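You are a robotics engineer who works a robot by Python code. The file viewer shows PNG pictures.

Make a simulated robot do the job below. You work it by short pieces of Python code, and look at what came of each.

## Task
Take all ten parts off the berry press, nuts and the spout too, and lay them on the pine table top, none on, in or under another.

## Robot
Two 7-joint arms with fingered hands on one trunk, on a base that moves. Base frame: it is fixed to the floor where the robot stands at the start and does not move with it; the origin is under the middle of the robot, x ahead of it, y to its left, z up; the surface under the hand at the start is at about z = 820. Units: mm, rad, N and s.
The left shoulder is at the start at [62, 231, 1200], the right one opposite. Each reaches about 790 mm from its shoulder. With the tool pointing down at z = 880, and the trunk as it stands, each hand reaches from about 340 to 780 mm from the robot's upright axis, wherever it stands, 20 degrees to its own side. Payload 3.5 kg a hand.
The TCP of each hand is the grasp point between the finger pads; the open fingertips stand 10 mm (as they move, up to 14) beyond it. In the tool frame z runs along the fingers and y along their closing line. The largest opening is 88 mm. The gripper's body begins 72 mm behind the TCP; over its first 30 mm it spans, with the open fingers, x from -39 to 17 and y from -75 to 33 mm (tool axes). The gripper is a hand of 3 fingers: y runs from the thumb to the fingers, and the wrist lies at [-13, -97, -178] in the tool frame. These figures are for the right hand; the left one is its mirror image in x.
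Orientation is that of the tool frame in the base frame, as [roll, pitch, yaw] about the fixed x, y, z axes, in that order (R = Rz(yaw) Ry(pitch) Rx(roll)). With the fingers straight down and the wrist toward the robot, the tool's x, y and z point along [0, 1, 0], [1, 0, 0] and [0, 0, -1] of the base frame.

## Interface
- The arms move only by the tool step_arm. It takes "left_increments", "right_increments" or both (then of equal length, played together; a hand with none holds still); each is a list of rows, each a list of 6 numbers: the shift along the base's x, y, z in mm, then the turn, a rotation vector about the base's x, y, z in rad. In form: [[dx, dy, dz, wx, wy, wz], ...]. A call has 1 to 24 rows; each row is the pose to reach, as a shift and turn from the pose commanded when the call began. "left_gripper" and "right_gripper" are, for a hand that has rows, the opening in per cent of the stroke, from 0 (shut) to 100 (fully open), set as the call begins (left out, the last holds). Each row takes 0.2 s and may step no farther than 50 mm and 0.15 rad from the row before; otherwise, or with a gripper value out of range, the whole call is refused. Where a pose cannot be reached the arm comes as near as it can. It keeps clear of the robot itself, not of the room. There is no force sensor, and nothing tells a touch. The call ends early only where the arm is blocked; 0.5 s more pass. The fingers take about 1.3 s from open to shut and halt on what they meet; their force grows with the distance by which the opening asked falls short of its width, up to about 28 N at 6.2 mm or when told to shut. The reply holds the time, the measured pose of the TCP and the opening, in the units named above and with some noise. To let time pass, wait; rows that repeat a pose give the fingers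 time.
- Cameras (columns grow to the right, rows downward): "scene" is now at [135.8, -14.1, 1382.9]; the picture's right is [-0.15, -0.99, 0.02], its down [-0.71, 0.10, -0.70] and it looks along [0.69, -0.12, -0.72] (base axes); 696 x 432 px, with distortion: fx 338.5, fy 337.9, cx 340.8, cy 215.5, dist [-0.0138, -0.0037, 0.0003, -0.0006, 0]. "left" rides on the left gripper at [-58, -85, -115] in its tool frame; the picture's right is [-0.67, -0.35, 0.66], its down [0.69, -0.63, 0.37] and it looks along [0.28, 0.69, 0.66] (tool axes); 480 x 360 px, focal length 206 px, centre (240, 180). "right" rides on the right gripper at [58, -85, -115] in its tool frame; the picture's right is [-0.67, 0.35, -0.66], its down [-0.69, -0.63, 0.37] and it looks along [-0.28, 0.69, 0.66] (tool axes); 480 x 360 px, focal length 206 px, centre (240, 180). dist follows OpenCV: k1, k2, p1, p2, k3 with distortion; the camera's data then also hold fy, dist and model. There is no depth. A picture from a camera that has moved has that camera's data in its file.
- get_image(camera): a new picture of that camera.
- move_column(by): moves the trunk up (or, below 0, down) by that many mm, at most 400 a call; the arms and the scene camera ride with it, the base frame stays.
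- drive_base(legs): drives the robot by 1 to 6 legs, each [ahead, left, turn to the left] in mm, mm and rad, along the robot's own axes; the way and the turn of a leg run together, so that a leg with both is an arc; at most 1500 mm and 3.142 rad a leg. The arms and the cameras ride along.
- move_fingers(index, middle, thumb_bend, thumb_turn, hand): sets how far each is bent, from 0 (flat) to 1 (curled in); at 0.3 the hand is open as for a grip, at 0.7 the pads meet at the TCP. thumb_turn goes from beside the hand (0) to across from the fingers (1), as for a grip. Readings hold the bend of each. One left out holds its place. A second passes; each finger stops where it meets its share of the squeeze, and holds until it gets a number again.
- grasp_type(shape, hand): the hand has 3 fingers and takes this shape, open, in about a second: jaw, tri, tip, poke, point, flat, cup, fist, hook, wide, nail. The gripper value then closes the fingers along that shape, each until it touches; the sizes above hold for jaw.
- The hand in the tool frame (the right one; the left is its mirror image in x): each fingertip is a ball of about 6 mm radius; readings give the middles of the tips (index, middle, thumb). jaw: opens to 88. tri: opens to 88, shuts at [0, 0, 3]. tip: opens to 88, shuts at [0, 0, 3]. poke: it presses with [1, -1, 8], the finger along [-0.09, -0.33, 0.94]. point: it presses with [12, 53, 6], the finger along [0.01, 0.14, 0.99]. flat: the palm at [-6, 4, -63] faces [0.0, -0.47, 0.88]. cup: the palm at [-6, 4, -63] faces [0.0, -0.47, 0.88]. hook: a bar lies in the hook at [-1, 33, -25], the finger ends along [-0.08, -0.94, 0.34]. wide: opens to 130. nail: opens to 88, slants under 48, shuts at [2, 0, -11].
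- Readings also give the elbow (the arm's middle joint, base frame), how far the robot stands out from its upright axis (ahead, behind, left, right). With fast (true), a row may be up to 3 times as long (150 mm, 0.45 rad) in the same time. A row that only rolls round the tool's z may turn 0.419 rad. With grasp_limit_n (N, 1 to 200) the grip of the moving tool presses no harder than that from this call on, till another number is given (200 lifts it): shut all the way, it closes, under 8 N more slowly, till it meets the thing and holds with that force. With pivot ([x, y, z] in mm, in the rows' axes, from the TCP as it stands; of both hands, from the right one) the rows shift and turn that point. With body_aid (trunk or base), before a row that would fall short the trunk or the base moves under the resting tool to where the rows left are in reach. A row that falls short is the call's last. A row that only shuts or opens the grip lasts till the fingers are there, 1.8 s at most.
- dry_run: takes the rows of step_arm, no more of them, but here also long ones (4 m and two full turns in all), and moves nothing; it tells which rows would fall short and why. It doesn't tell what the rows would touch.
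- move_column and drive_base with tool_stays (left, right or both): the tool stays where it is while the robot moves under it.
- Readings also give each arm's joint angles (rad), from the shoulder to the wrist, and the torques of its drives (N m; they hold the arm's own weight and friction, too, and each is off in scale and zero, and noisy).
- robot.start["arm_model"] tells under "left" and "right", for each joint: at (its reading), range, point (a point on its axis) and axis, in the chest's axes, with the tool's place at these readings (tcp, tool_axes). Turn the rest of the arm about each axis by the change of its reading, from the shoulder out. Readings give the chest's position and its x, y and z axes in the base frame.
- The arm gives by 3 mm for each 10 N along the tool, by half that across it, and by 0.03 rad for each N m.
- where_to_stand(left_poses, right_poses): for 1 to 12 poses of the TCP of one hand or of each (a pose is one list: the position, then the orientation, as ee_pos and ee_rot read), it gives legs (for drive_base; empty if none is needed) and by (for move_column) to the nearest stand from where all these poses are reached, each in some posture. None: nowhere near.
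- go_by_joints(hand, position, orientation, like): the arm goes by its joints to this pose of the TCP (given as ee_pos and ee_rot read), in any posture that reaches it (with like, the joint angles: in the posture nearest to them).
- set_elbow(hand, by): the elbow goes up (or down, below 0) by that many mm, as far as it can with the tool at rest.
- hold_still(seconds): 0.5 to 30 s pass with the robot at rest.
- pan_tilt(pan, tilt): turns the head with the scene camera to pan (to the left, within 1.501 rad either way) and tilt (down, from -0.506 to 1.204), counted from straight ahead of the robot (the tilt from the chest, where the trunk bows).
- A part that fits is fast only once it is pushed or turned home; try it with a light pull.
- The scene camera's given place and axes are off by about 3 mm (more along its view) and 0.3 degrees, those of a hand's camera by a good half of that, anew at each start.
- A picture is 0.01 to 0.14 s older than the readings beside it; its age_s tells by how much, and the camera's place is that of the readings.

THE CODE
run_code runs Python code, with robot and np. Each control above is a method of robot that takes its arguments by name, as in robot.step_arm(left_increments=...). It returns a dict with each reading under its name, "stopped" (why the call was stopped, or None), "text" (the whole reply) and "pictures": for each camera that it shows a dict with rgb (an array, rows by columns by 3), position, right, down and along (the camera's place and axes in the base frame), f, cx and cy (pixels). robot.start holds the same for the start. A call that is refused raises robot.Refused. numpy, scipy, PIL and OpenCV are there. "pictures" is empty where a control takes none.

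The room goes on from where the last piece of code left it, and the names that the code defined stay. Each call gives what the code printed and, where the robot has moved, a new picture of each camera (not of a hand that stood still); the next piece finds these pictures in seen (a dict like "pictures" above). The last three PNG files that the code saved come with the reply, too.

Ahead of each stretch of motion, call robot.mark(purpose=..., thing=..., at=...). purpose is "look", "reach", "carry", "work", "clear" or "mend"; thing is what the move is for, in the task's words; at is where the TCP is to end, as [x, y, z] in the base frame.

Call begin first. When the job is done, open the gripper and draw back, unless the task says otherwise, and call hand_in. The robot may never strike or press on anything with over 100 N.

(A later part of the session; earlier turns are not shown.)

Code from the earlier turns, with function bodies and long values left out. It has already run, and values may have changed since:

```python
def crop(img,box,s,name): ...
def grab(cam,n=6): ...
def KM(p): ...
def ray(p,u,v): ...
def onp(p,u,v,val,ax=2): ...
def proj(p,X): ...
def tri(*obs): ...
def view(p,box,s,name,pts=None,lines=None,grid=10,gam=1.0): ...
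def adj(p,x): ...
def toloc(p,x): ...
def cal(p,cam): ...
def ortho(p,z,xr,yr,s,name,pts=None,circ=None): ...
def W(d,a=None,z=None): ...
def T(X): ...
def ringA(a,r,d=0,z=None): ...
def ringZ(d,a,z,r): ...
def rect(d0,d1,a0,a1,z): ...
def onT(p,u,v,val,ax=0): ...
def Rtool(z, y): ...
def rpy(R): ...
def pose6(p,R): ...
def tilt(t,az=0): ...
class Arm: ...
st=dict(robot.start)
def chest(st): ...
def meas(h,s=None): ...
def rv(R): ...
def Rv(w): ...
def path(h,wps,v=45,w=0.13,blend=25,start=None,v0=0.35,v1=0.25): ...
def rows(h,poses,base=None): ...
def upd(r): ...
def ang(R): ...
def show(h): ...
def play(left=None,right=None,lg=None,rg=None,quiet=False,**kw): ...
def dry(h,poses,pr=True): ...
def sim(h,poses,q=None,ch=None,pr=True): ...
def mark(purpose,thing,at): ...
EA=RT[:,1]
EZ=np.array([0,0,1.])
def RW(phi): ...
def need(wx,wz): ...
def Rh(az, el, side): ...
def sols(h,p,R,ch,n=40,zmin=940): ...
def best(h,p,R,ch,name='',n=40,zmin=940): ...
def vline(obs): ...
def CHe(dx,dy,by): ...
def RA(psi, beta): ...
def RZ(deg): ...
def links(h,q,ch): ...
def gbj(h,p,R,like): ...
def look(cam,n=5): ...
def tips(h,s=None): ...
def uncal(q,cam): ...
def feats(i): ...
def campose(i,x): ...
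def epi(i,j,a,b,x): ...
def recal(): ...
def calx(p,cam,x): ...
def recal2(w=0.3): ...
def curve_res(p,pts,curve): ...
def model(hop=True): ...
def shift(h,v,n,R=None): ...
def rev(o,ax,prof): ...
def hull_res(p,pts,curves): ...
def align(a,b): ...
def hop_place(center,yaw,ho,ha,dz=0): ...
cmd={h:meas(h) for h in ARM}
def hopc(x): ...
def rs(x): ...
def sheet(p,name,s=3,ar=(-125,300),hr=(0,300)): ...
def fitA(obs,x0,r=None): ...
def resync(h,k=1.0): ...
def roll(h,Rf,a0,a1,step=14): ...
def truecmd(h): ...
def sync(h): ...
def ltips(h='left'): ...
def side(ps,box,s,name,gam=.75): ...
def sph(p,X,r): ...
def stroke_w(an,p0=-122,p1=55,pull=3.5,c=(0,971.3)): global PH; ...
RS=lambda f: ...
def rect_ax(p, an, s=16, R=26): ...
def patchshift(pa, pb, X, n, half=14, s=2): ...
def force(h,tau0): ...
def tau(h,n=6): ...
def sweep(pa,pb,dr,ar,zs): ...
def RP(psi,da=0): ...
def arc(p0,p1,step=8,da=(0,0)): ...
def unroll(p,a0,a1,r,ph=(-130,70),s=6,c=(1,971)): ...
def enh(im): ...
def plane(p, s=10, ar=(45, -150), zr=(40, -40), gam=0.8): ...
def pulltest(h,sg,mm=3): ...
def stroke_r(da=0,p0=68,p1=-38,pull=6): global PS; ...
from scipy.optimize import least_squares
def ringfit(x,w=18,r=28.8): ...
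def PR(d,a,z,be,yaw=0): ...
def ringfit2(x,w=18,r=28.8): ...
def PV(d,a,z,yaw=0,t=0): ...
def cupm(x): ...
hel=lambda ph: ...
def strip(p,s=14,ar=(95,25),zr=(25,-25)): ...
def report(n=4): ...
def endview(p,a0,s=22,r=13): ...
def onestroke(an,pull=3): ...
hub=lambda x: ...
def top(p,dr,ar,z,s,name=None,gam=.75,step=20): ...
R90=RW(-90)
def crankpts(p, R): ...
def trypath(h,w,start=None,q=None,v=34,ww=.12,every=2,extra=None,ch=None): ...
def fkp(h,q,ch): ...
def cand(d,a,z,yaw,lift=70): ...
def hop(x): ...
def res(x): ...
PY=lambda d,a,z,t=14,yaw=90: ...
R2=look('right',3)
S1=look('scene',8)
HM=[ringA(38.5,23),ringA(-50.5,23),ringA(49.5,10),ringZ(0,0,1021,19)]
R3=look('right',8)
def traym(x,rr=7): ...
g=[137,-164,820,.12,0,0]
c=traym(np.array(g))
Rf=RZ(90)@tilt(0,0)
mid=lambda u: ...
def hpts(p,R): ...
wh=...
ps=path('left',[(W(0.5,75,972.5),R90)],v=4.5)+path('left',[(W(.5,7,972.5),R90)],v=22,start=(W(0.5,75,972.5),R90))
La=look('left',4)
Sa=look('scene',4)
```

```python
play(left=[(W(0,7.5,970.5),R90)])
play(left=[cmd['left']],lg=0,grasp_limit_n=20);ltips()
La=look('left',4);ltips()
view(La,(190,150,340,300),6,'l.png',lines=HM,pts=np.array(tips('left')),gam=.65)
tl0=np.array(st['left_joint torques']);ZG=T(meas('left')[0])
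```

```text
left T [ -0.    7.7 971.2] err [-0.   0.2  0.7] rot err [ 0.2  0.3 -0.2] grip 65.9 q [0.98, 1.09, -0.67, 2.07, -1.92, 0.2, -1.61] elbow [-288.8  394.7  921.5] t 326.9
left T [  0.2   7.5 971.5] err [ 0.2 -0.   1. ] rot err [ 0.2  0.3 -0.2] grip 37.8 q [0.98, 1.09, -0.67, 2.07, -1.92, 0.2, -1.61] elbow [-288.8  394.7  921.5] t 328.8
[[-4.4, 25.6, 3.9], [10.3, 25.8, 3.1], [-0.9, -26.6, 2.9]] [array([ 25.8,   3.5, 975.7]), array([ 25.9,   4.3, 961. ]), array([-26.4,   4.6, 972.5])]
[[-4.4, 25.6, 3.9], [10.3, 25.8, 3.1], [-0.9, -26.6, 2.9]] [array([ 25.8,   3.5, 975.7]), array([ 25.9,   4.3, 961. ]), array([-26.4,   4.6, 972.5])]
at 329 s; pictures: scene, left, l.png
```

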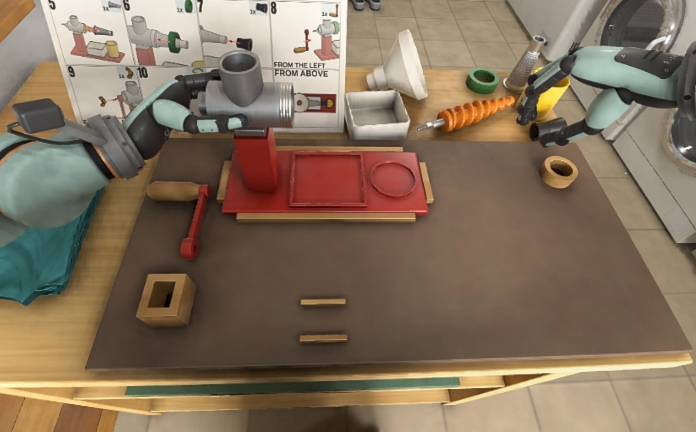

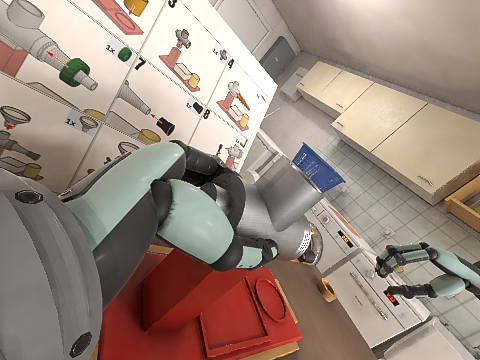

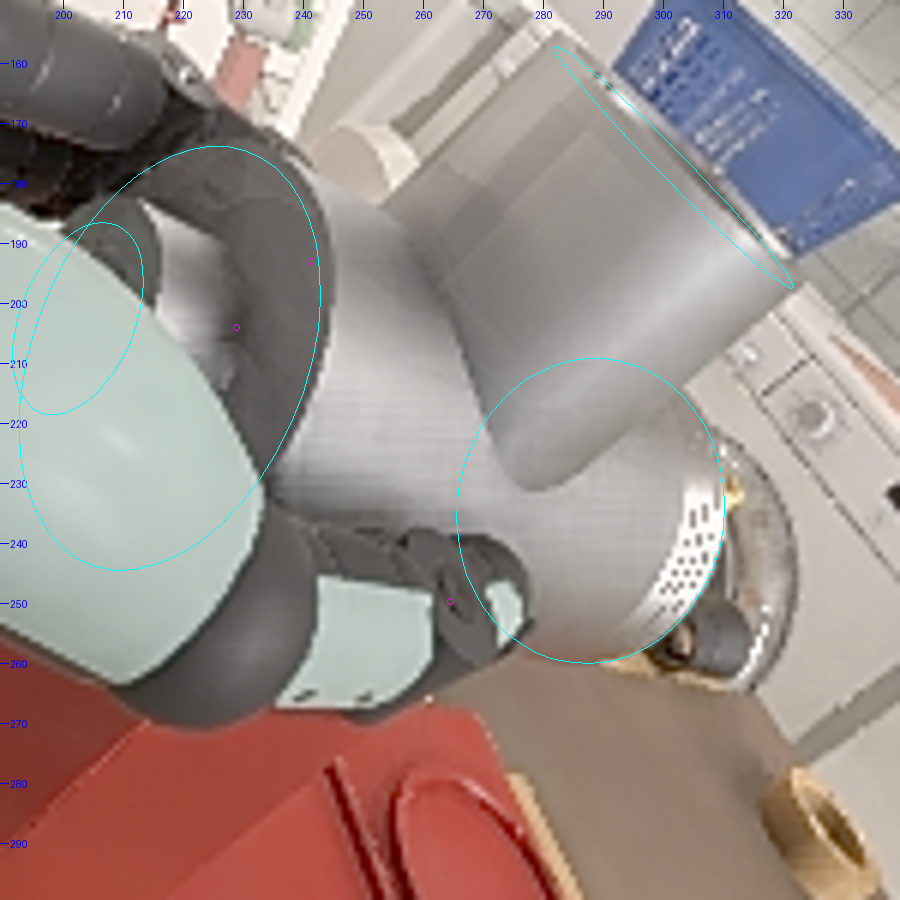

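```python
mark('carry','housing',W(-45,191,877))
play(left=path('left',[(W(0,7.5,989),R90)],v=8));ltips();print(force('left',tl0))
Lb=look('left',5);Sb=look('scene',6);dz=T(meas('left')[0])[2]-ZG[2];print(dz)
HM2=[c+[0,0,dz] for c in HM]
view(Lb,(170,140,350,320),5,'l.png',lines=HM2,gam=.65)
view(Sb,(150,20,330,200),6,'s.png',lines=HM2,gam=.75)
```

```text
left T [ -1.    7.1 989. ] err [-1.  -0.4  0. ] rot err [0.3 0.3 0. ] grip 35.6 q [0.99, 1.09, -0.63, 2.08, -1.95, 0.25, -1.58] elbow [-290.4  394.5  930.8] t 329.9
[[-5.4, 24.8, 3.7], [10.8, 24.9, 2.3], [1.1, -25.5, 2.4]] [array([ 23.8,   3.4, 994.2]), array([ 23.9,   4.9, 978. ]), array([-26.5,   4.7, 988. ])]
[ 2.6 -1.6  4.9]
17.5
at 330 s; pictures: scene, left, l.png, s.png
```

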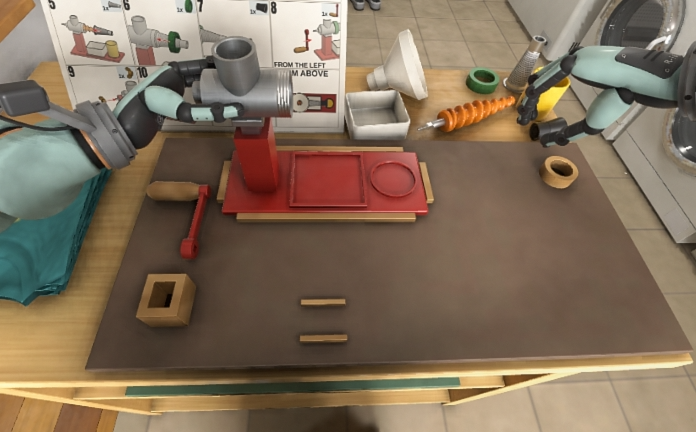

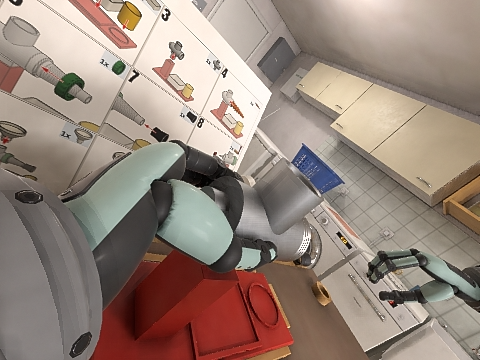

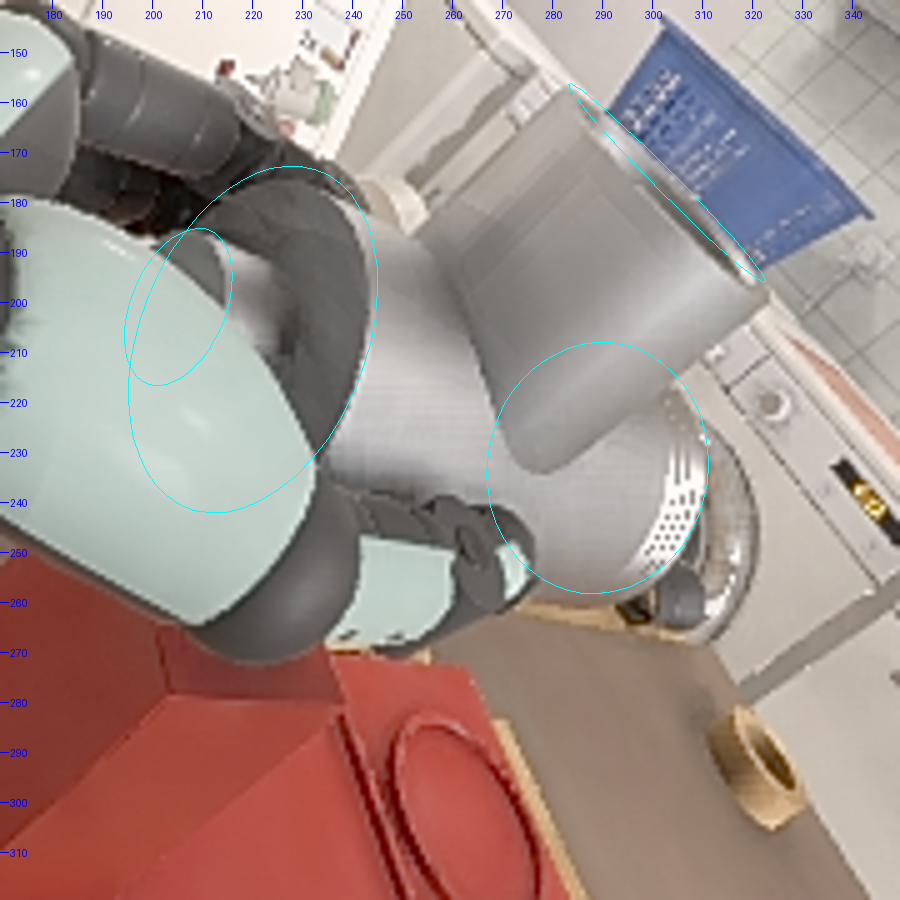

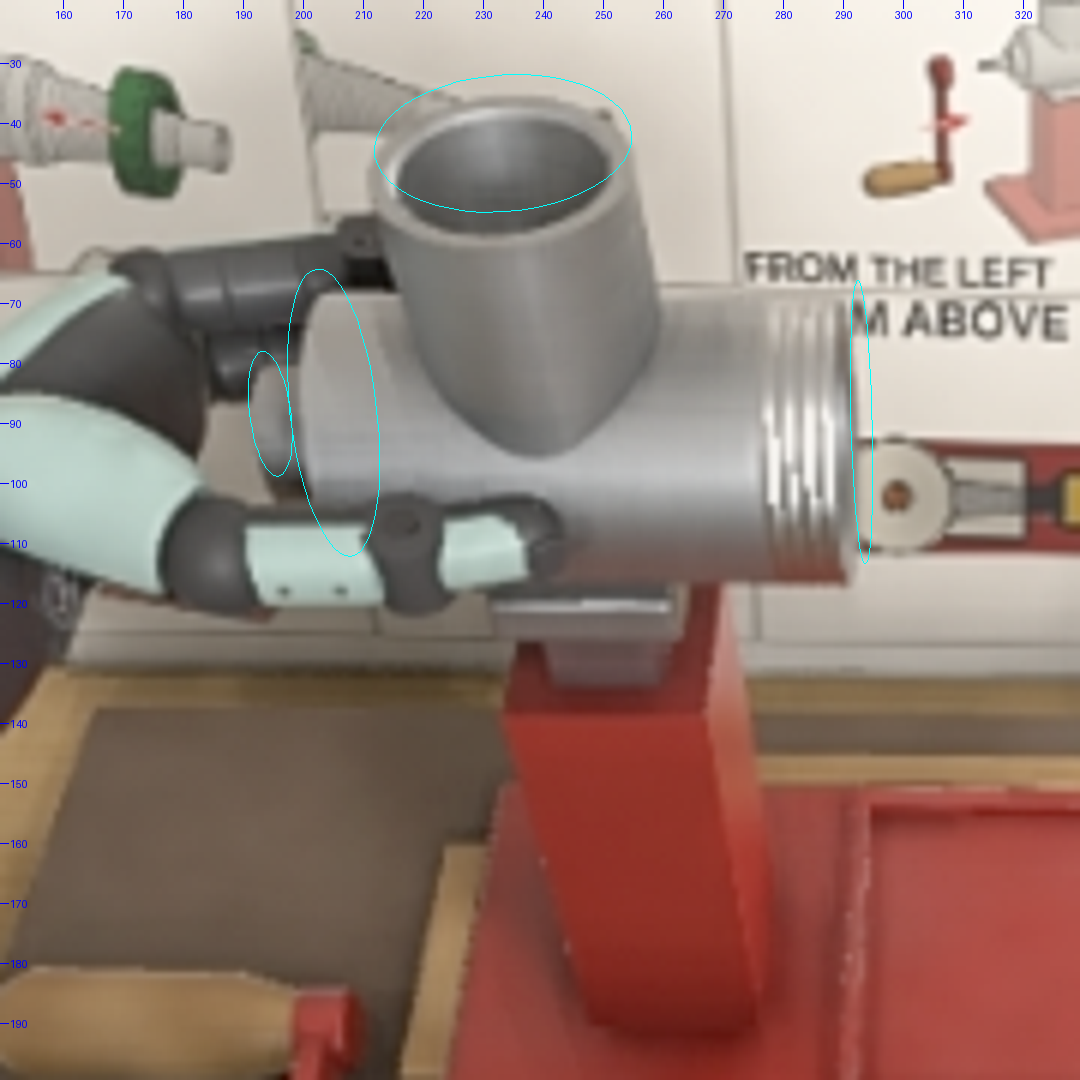

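```python
play(left=path('left',[(W(1.5,7.5,1022),R90)],v=11));ltips();print(force('left',tl0))
Lb=look('left',5);Sb=look('scene',6);dz=T(meas('left')[0])[2]-ZG[2];print(dz)
HM2=[c+[0,0,dz-1.5] for c in HM]
view(Lb,(170,140,350,320),5,'l.png',lines=HM2,gam=.65)
view(Sb,(150,0,330,180),6,'s.png',lines=HM2,gam=.75)
```

```text
left T [   1.7    7.3 1022.2] err [ 0.2 -0.2  0.2] rot err [ 0.3  0.3 -0.1] grip 35.1 q [1.05, 1.11, -0.59, 2.09, -1.95, 0.32, -1.54] elbow [-281.1  396.4  942.6] t 331.3
[[-5.4, 24.8, 3.7], [10.2, 25.1, 3.9], [1.1, -25.5, 2.4]] [array([  26.5,    3.6, 1027.4]), array([  26.7,    3.5, 1011.8]), array([ -23.8,    5. , 1021.2])]
[ 3.  -1.4  3.7]
50.700000000000045
at 331 s; pictures: scene, left, l.png, s.png
```

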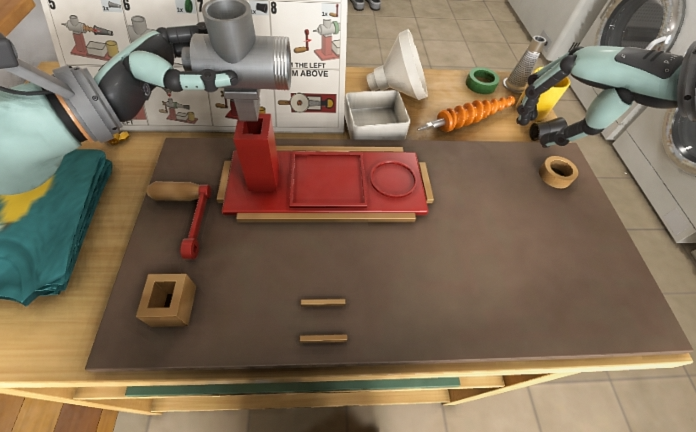

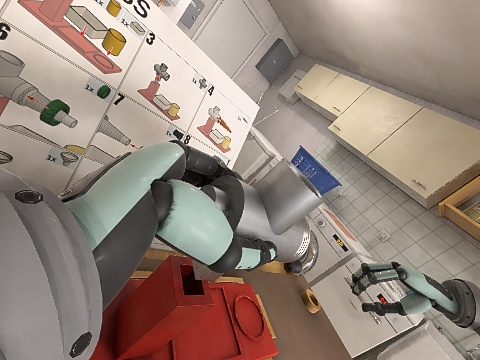

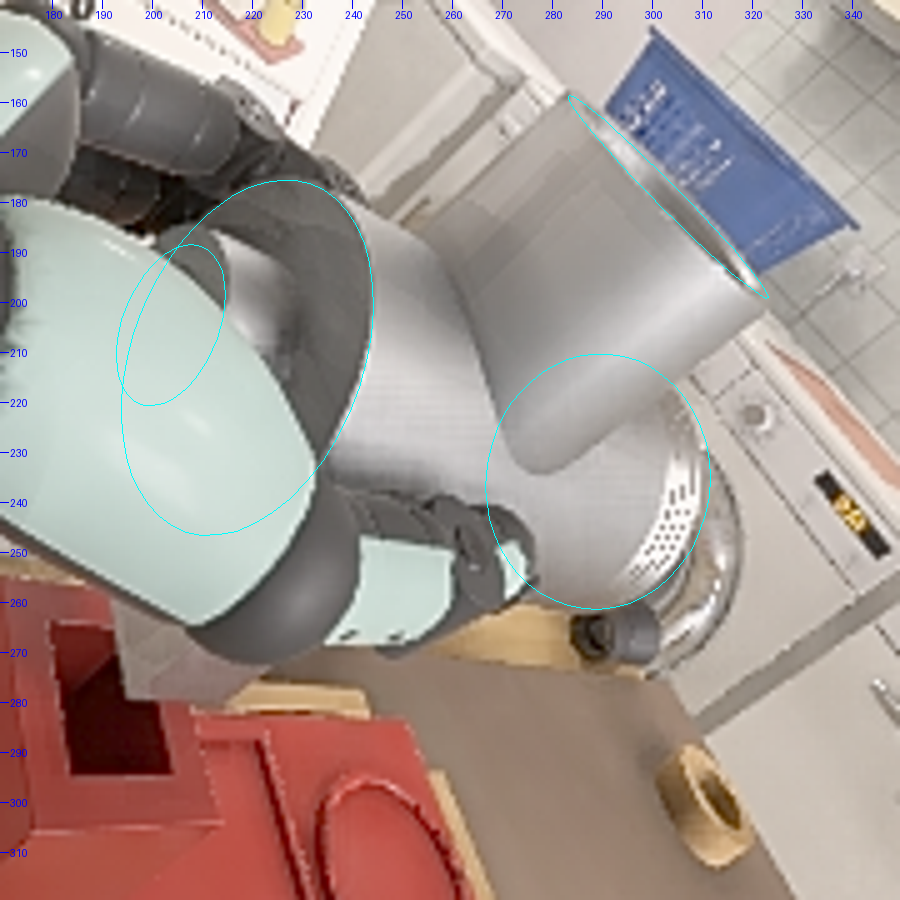

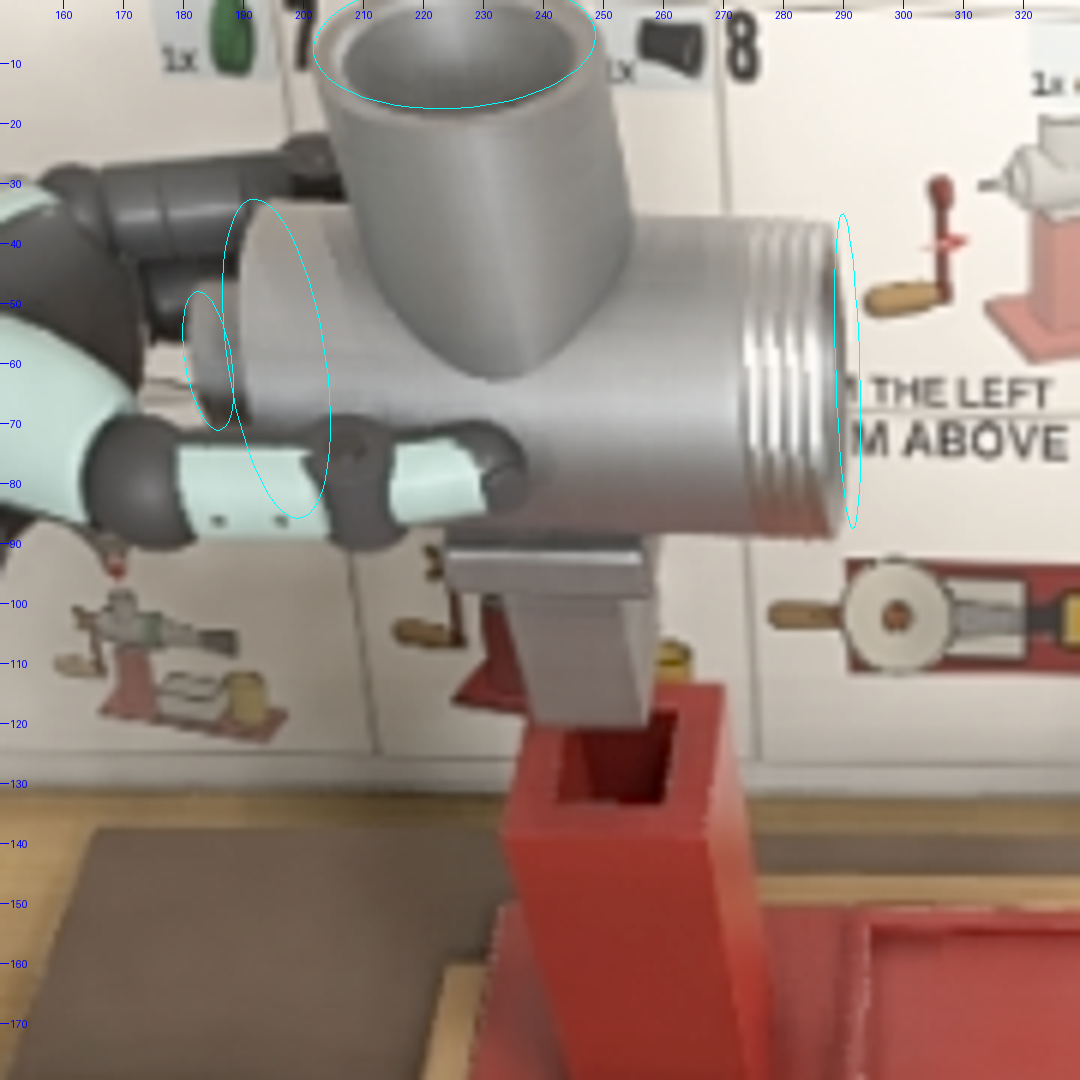

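```python
wh=[(W(-4,85,1024),mid(.08)),(W(-28,175,982),mid(.6)),(W(-35,192,920),mid(.96)),(W(-35,192,887),Rf)]
ps=path('left',wh,v=30,w=.115,v1=.2);dry('left',ps);print(len(ps),min(hpts(p,R)[:,2].min() for p,R in ps[:-3]))
play(left=ps);ltips()
Lb=look('left',6);Sb=look('scene',6)
def hm(x):
    p,R=meas('left');ax=R@np.array([x[3],x[4],1]);o=p+R@x[:3];return rev(o,ax,[(0,23),(-88,23)])
c=hm(np.array([1,-1,57.5,0,0]));print(T(c[0]).mean(0),T(c[0])[:,2].min())
view(Lb,(120,80,440,360),3.6,'l.png',lines=c,gam=.65)
view(Sb,(0,80,200,280),5,'s.png',lines=c,gam=.75)
```

```text
22 every row is in reach
22 865.8353777273202
left T [-36.4 190.8 887.5] err [-1.4 -1.2  0.5] rot err [0.2 0.1 0.2] grip 34.8 q [2.09, 1.07, -1.72, 1.89, -2.47, 2.34, -1.37] elbow [-211.9  323.  1142.9] t 336.2
[[-5.4, 24.8, 3.7], [10.2, 25.1, 3.9], [-0.3, -25.8, 1.6]] [array([-31.1, 215.7, 883.9]), array([-46.7, 215.9, 883.7]), array([-36. , 165.1, 885.8])]
[-37.  189.9 830. ] 829.9121276661634
at 336 s; pictures: scene, left, l.png, s.png
```

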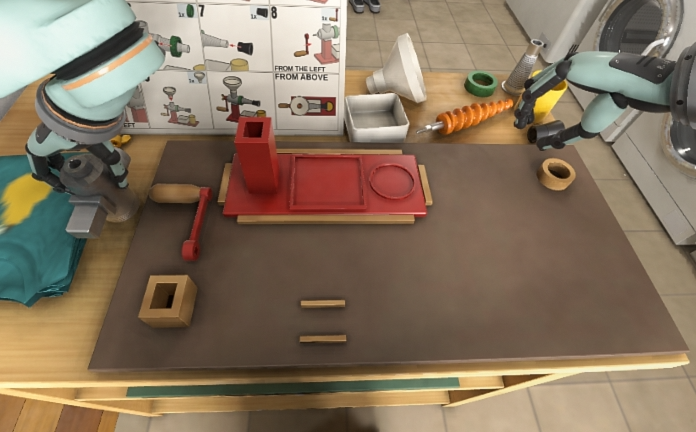

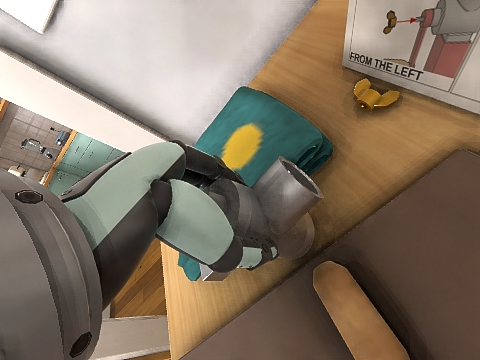

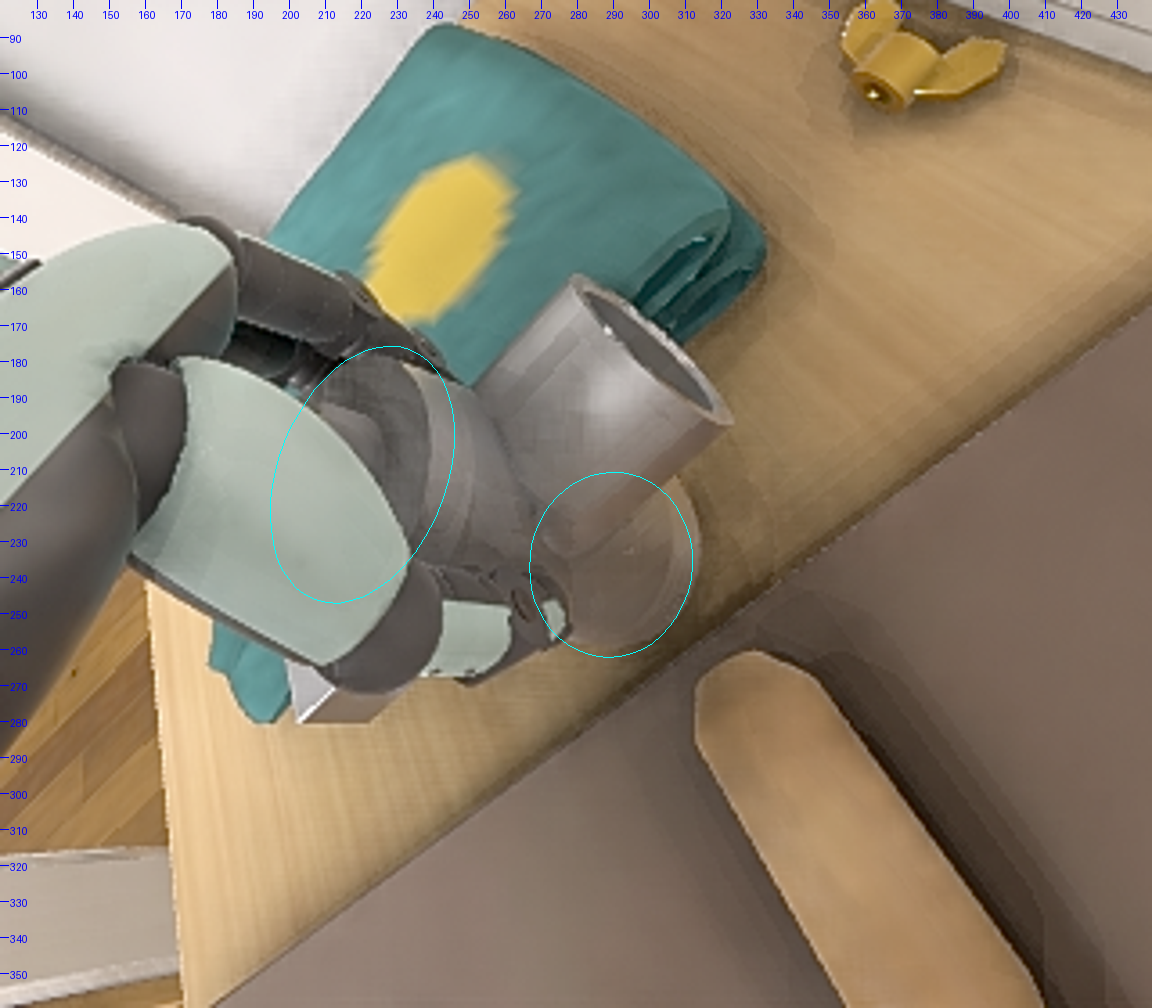

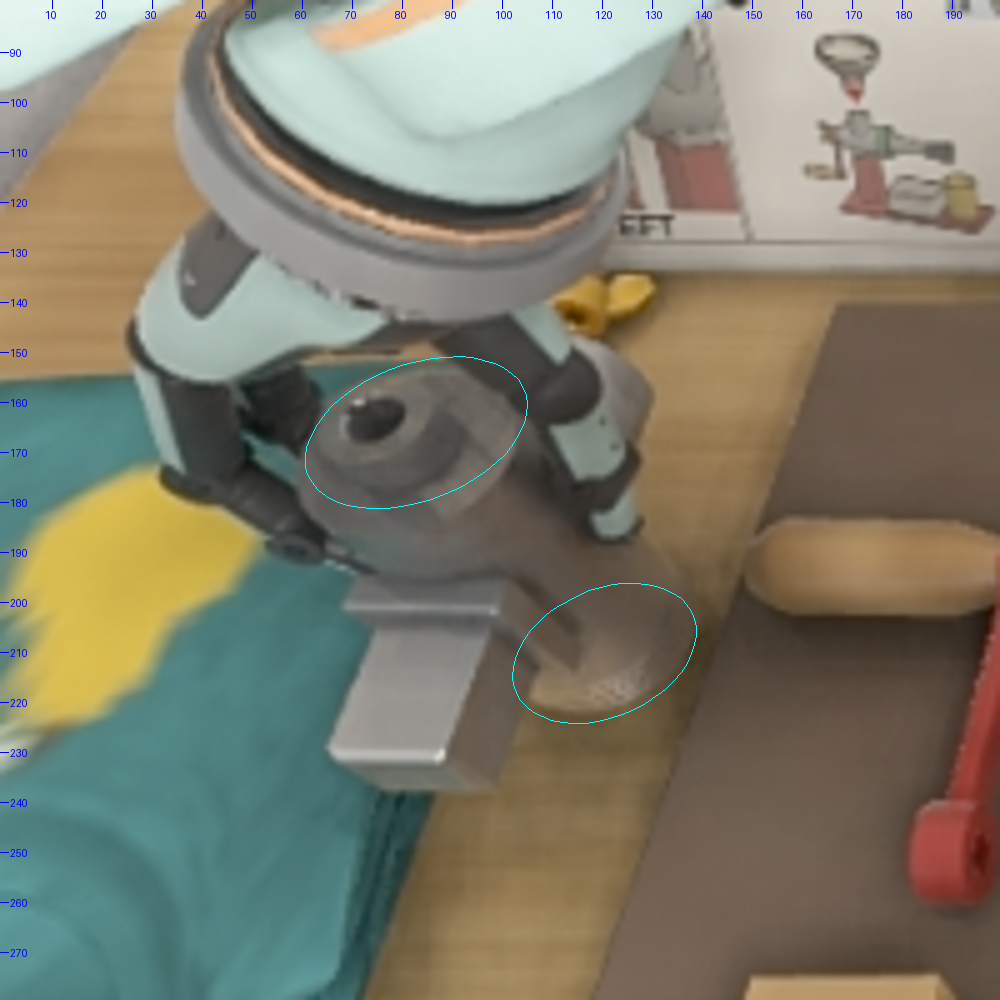

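```python
view(Lb,(190,150,340,290),7,'l.png',lines=c,gam=.55)
def res(x):
    c=hm(x)
    return np.r_[hull_res(Sb,[(59.2,178),(61,168),(131,188),(137.5,198),(138.7,207),(133,217),(122,221.7),(111,221.8)],c),
      curve_res(Sb,[(101,168),(99,176),(90,182.5),(78,185.5),(66,184)],c[1]),
      hull_res(Lb,[(307,213),(312,222),(314,233),(310,248),(300,257),(288,259.5),(232,180),(245,184)],c),
      curve_res(Lb,[(233,182),(238,193),(239,205),(237,220),(233,230)],c[1]),(x[2]-57.5)*.5]
f=least_squares(res,[1,-1,57.5,0,0],x_scale=[1,1,1,.03,.03],jac=lambda x:np.array([(res(x+e)-res(x-e))/(2*e.sum()) for e in np.diag([.3,.3,.3,.01,.01])]).T,loss='soft_l1')
print([round(float(v),3) for v in f.x],np.degrees(f.x[3:]),f.fun.round(1));c=hm(f.x);print(T(c[0]).mean(0),T(c[1]).mean(0),T(c[0])[:,2].min())
view(Lb,(190,150,340,290),7,'l2.png',lines=c,gam=.55);view(Sb,(40,140,160,250),8,'s.png',lines=c,gam=.6)
```

```text
[-2.85, -0.458, 58.242, -0.086, -0.012] [-4.9 -0.7] [-0.3  0.4 -2.2 -0.3  0.1 -0.7  0.3  0.2  0.7  1.9  1.5  0.4  0.2 -0.4
  0.4  0.4  0.2  0.3 -0.7 -0.3 -1.7  0.1  0.3  0.4  0.2  0.2  0.4]
[-33.2 190.4 829.3] [-40.6 191.  917. ] 827.3079956666523
at 336 s; pictures: l.png, l2.png, s.png
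```

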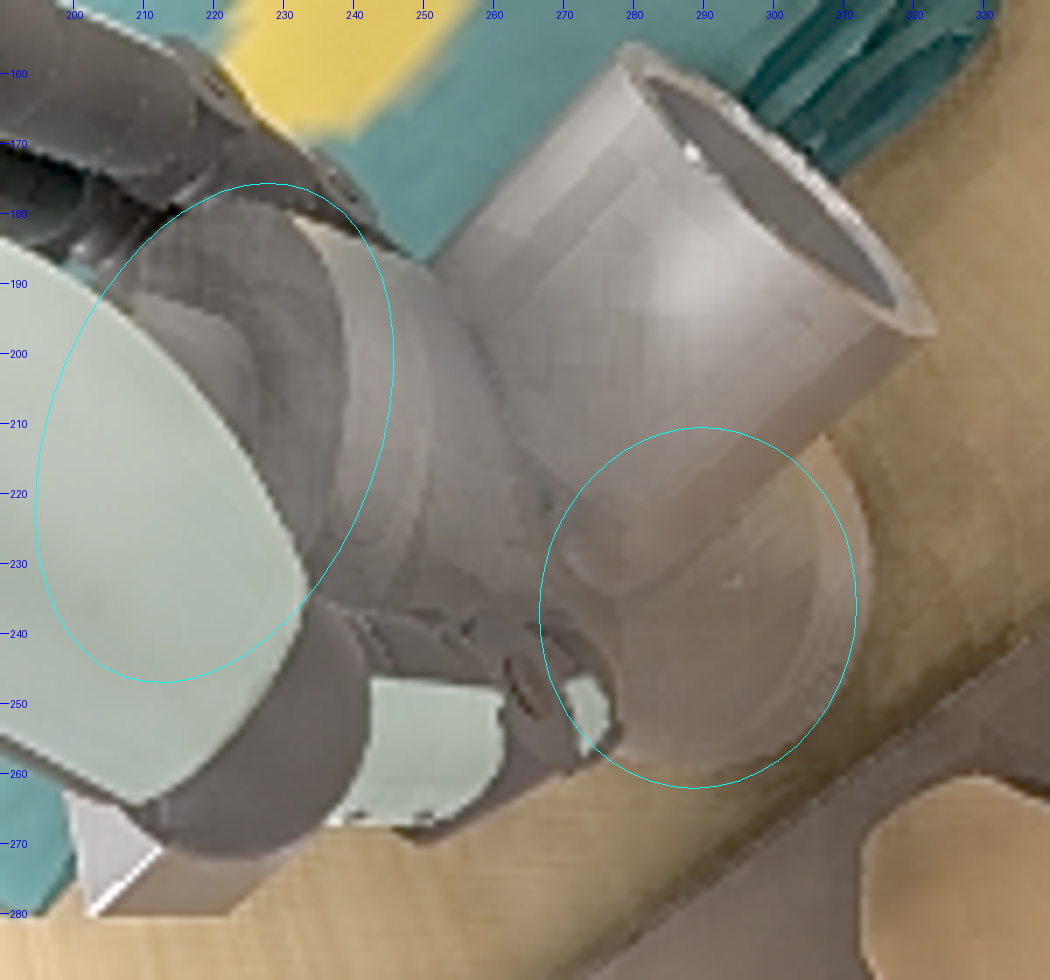

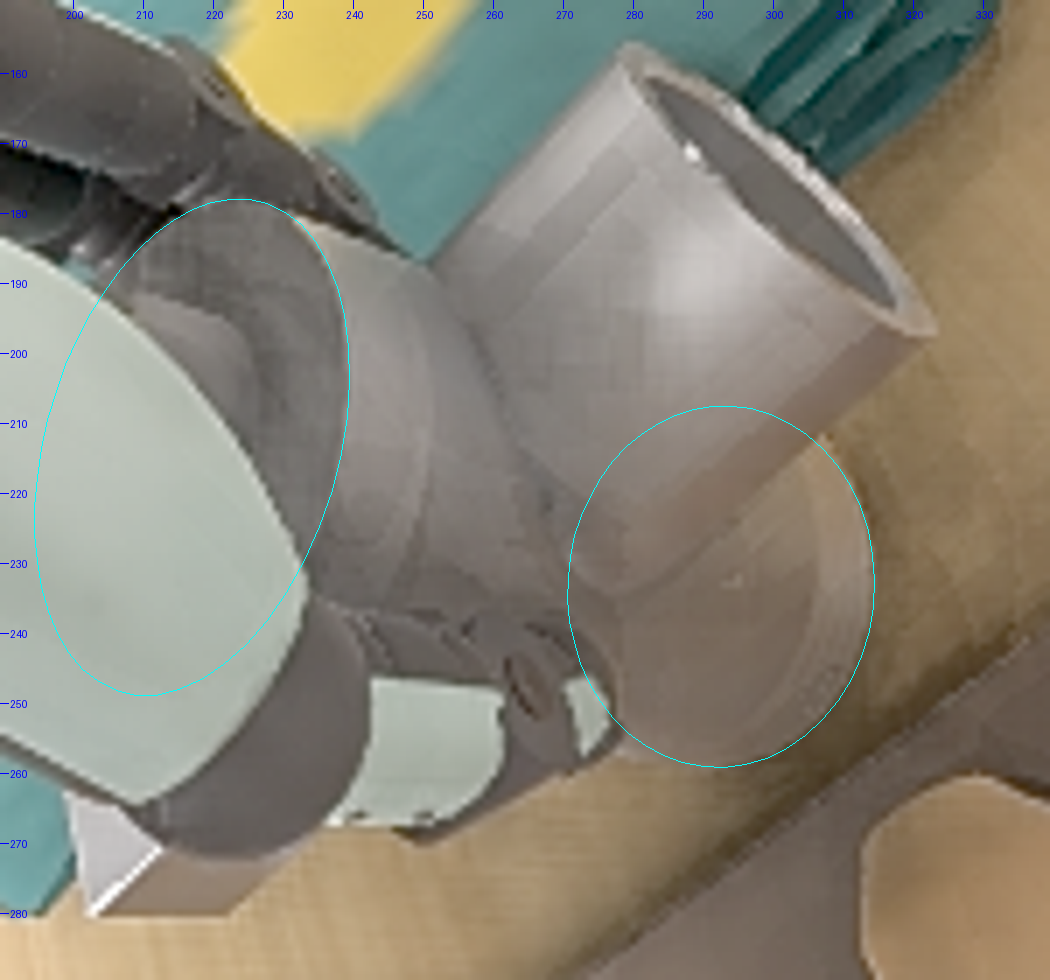

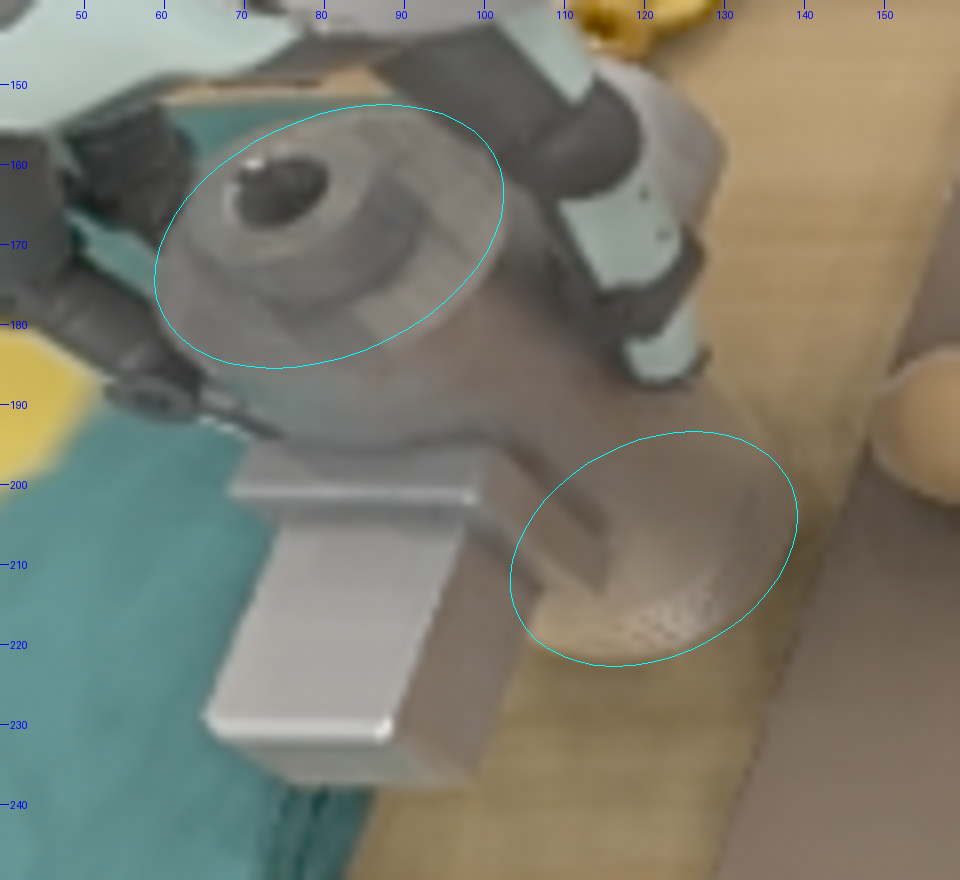

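```python
Rh=Rv(EA*np.radians(5))@Rf
play(left=path('left',[(W(-33,192.5,882),Rh),(W(-33,192.5,877),Rh)],v=5,w=.05,blend=4));ltips()
Lc=look('left',4)
mark('clear','housing',W(-33,190,945))
play(left=[cmd['left']],lg=68);ltips()
Ld=look('left',6);Sd=look('scene',6)
c=rev(W(-35.5,191,820),EZ,[(0,23),(88,23)])
side([Lc,Ld],(190,150,340,290),5,'l.png',gam=.55)
view(Sd,(0,110,200,290),5,'s.png',lines=c,gam=.65)
```

```text
left T [-34.  192.7 875.4] err [-1.   0.2 -1.6] rot err [0.  0.2 0.1] grip 34.6 q [2.08, 1.04, -1.75, 1.81, -2.43, 2.34, -1.45] elbow [-203.4  315.  1139.4] t 338.2
[[-5.8, 24.3, 2.5], [10.2, 25.1, 3.9], [0.1, -26.0, 2.5]] [array([-28.5, 217. , 872.4]), array([-44.5, 217.8, 872.5]), array([-34.3, 166.7, 872.9])]
left T [-34.5 193.  875.1] err [-1.5  0.5 -1.9] rot err [0.  0.3 0.1] grip 59.3 q [2.08, 1.04, -1.75, 1.82, -2.43, 2.34, -1.45] elbow [-203.4  315.  1139.4] t 339.3
[[-6.2, 36.6, 2.8], [10.7, 36.5, 2.9], [0.0, -37.8, 2.3]] [array([-28.6, 229.6, 871.8]), array([-45.5, 229.5, 873.2]), array([-34.7, 155.2, 872.8])]
at 339 s; pictures: scene, left, l.png, s.png
```

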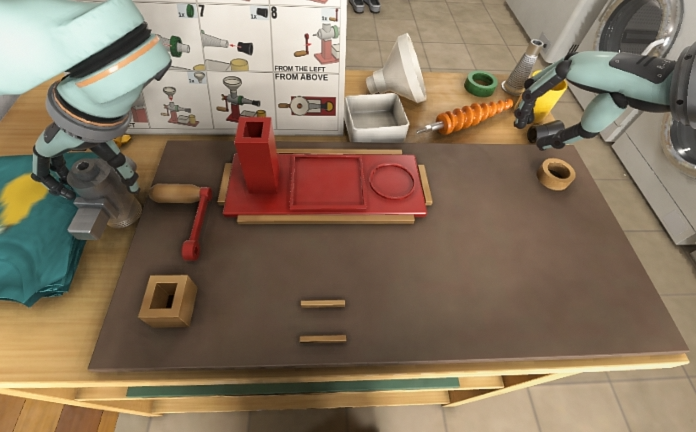

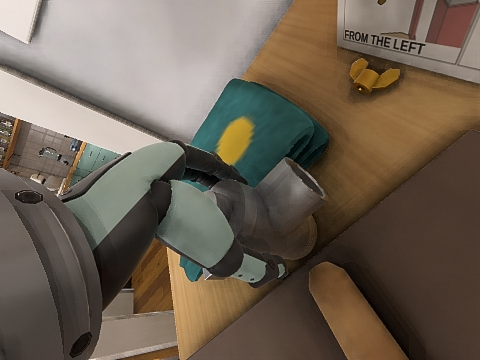

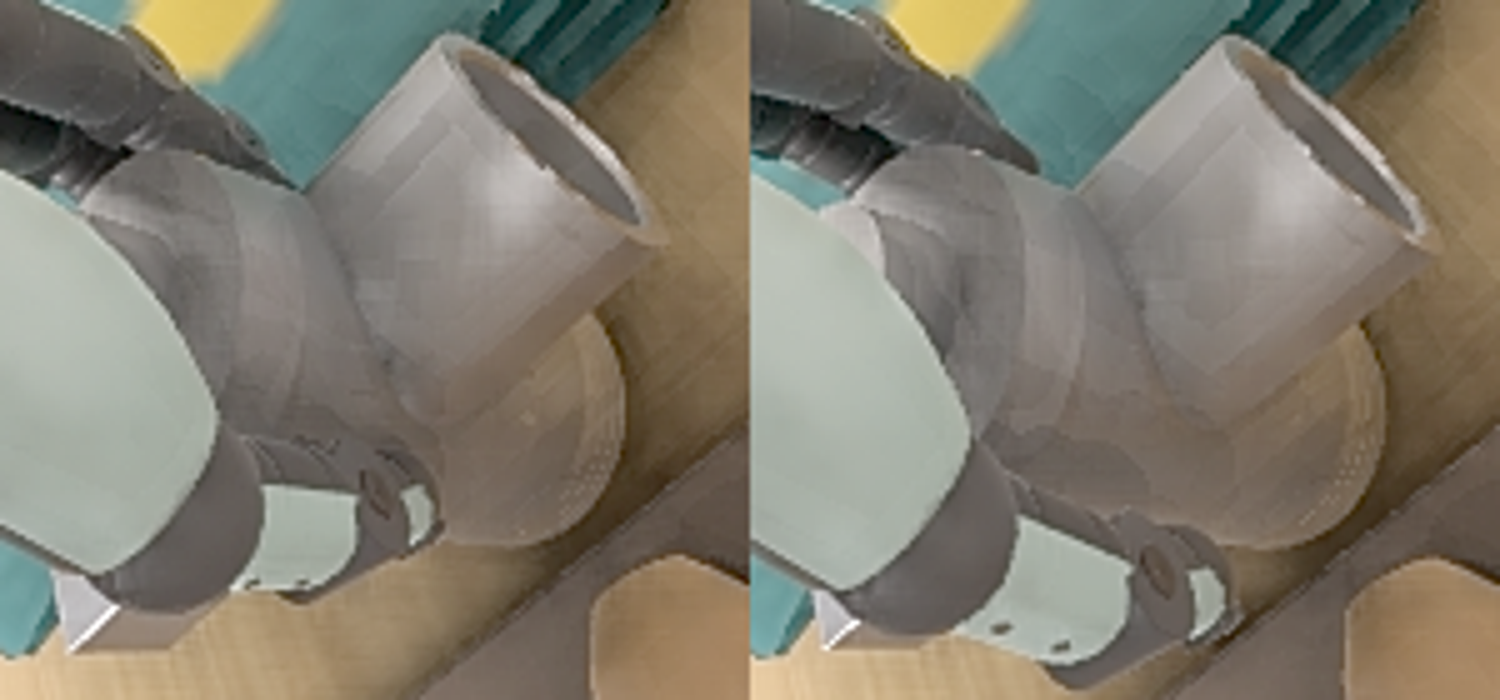

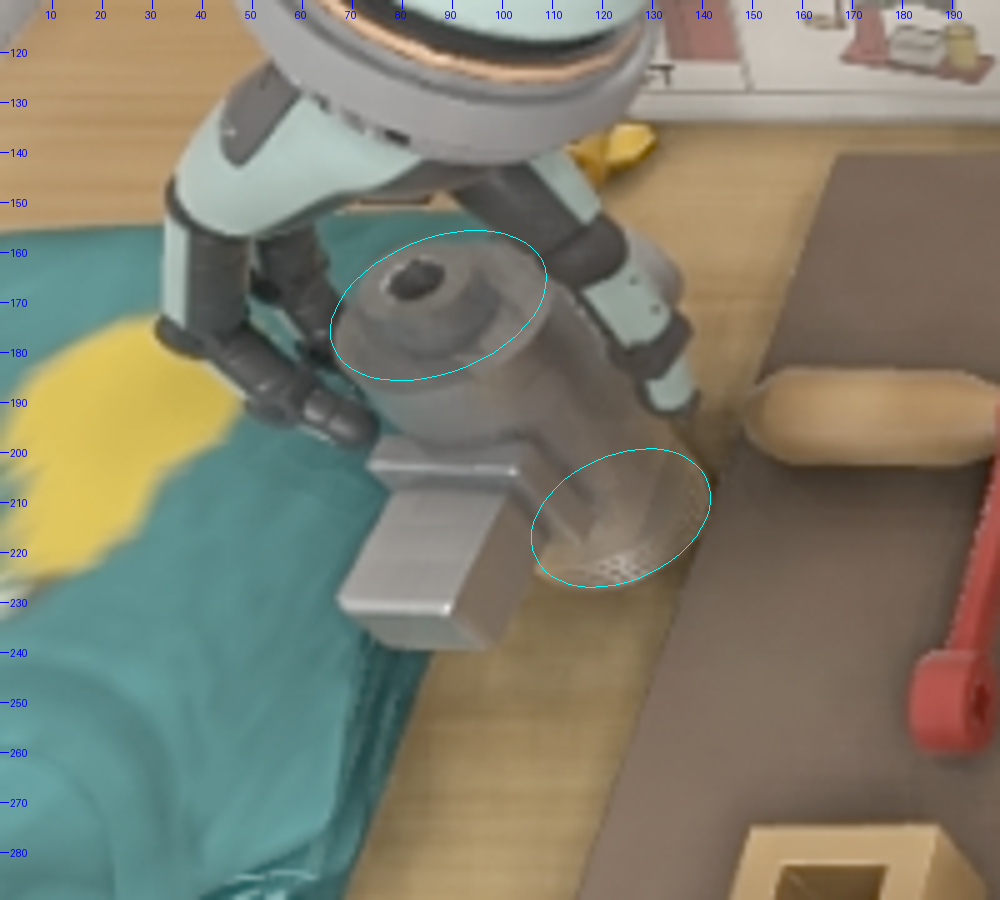

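```python
view(Ld,(335,35,415,115),11,'l.png',gam=.65,grid=5)
view(S1,(85,110,145,155),15,'s.png',gam=.75,grid=5)
view(Sd,(135,170,225,275),9,'s2.png',gam=.75,grid=5)
```

```text
at 339 s; pictures: l.png, s.png, s2.png
```

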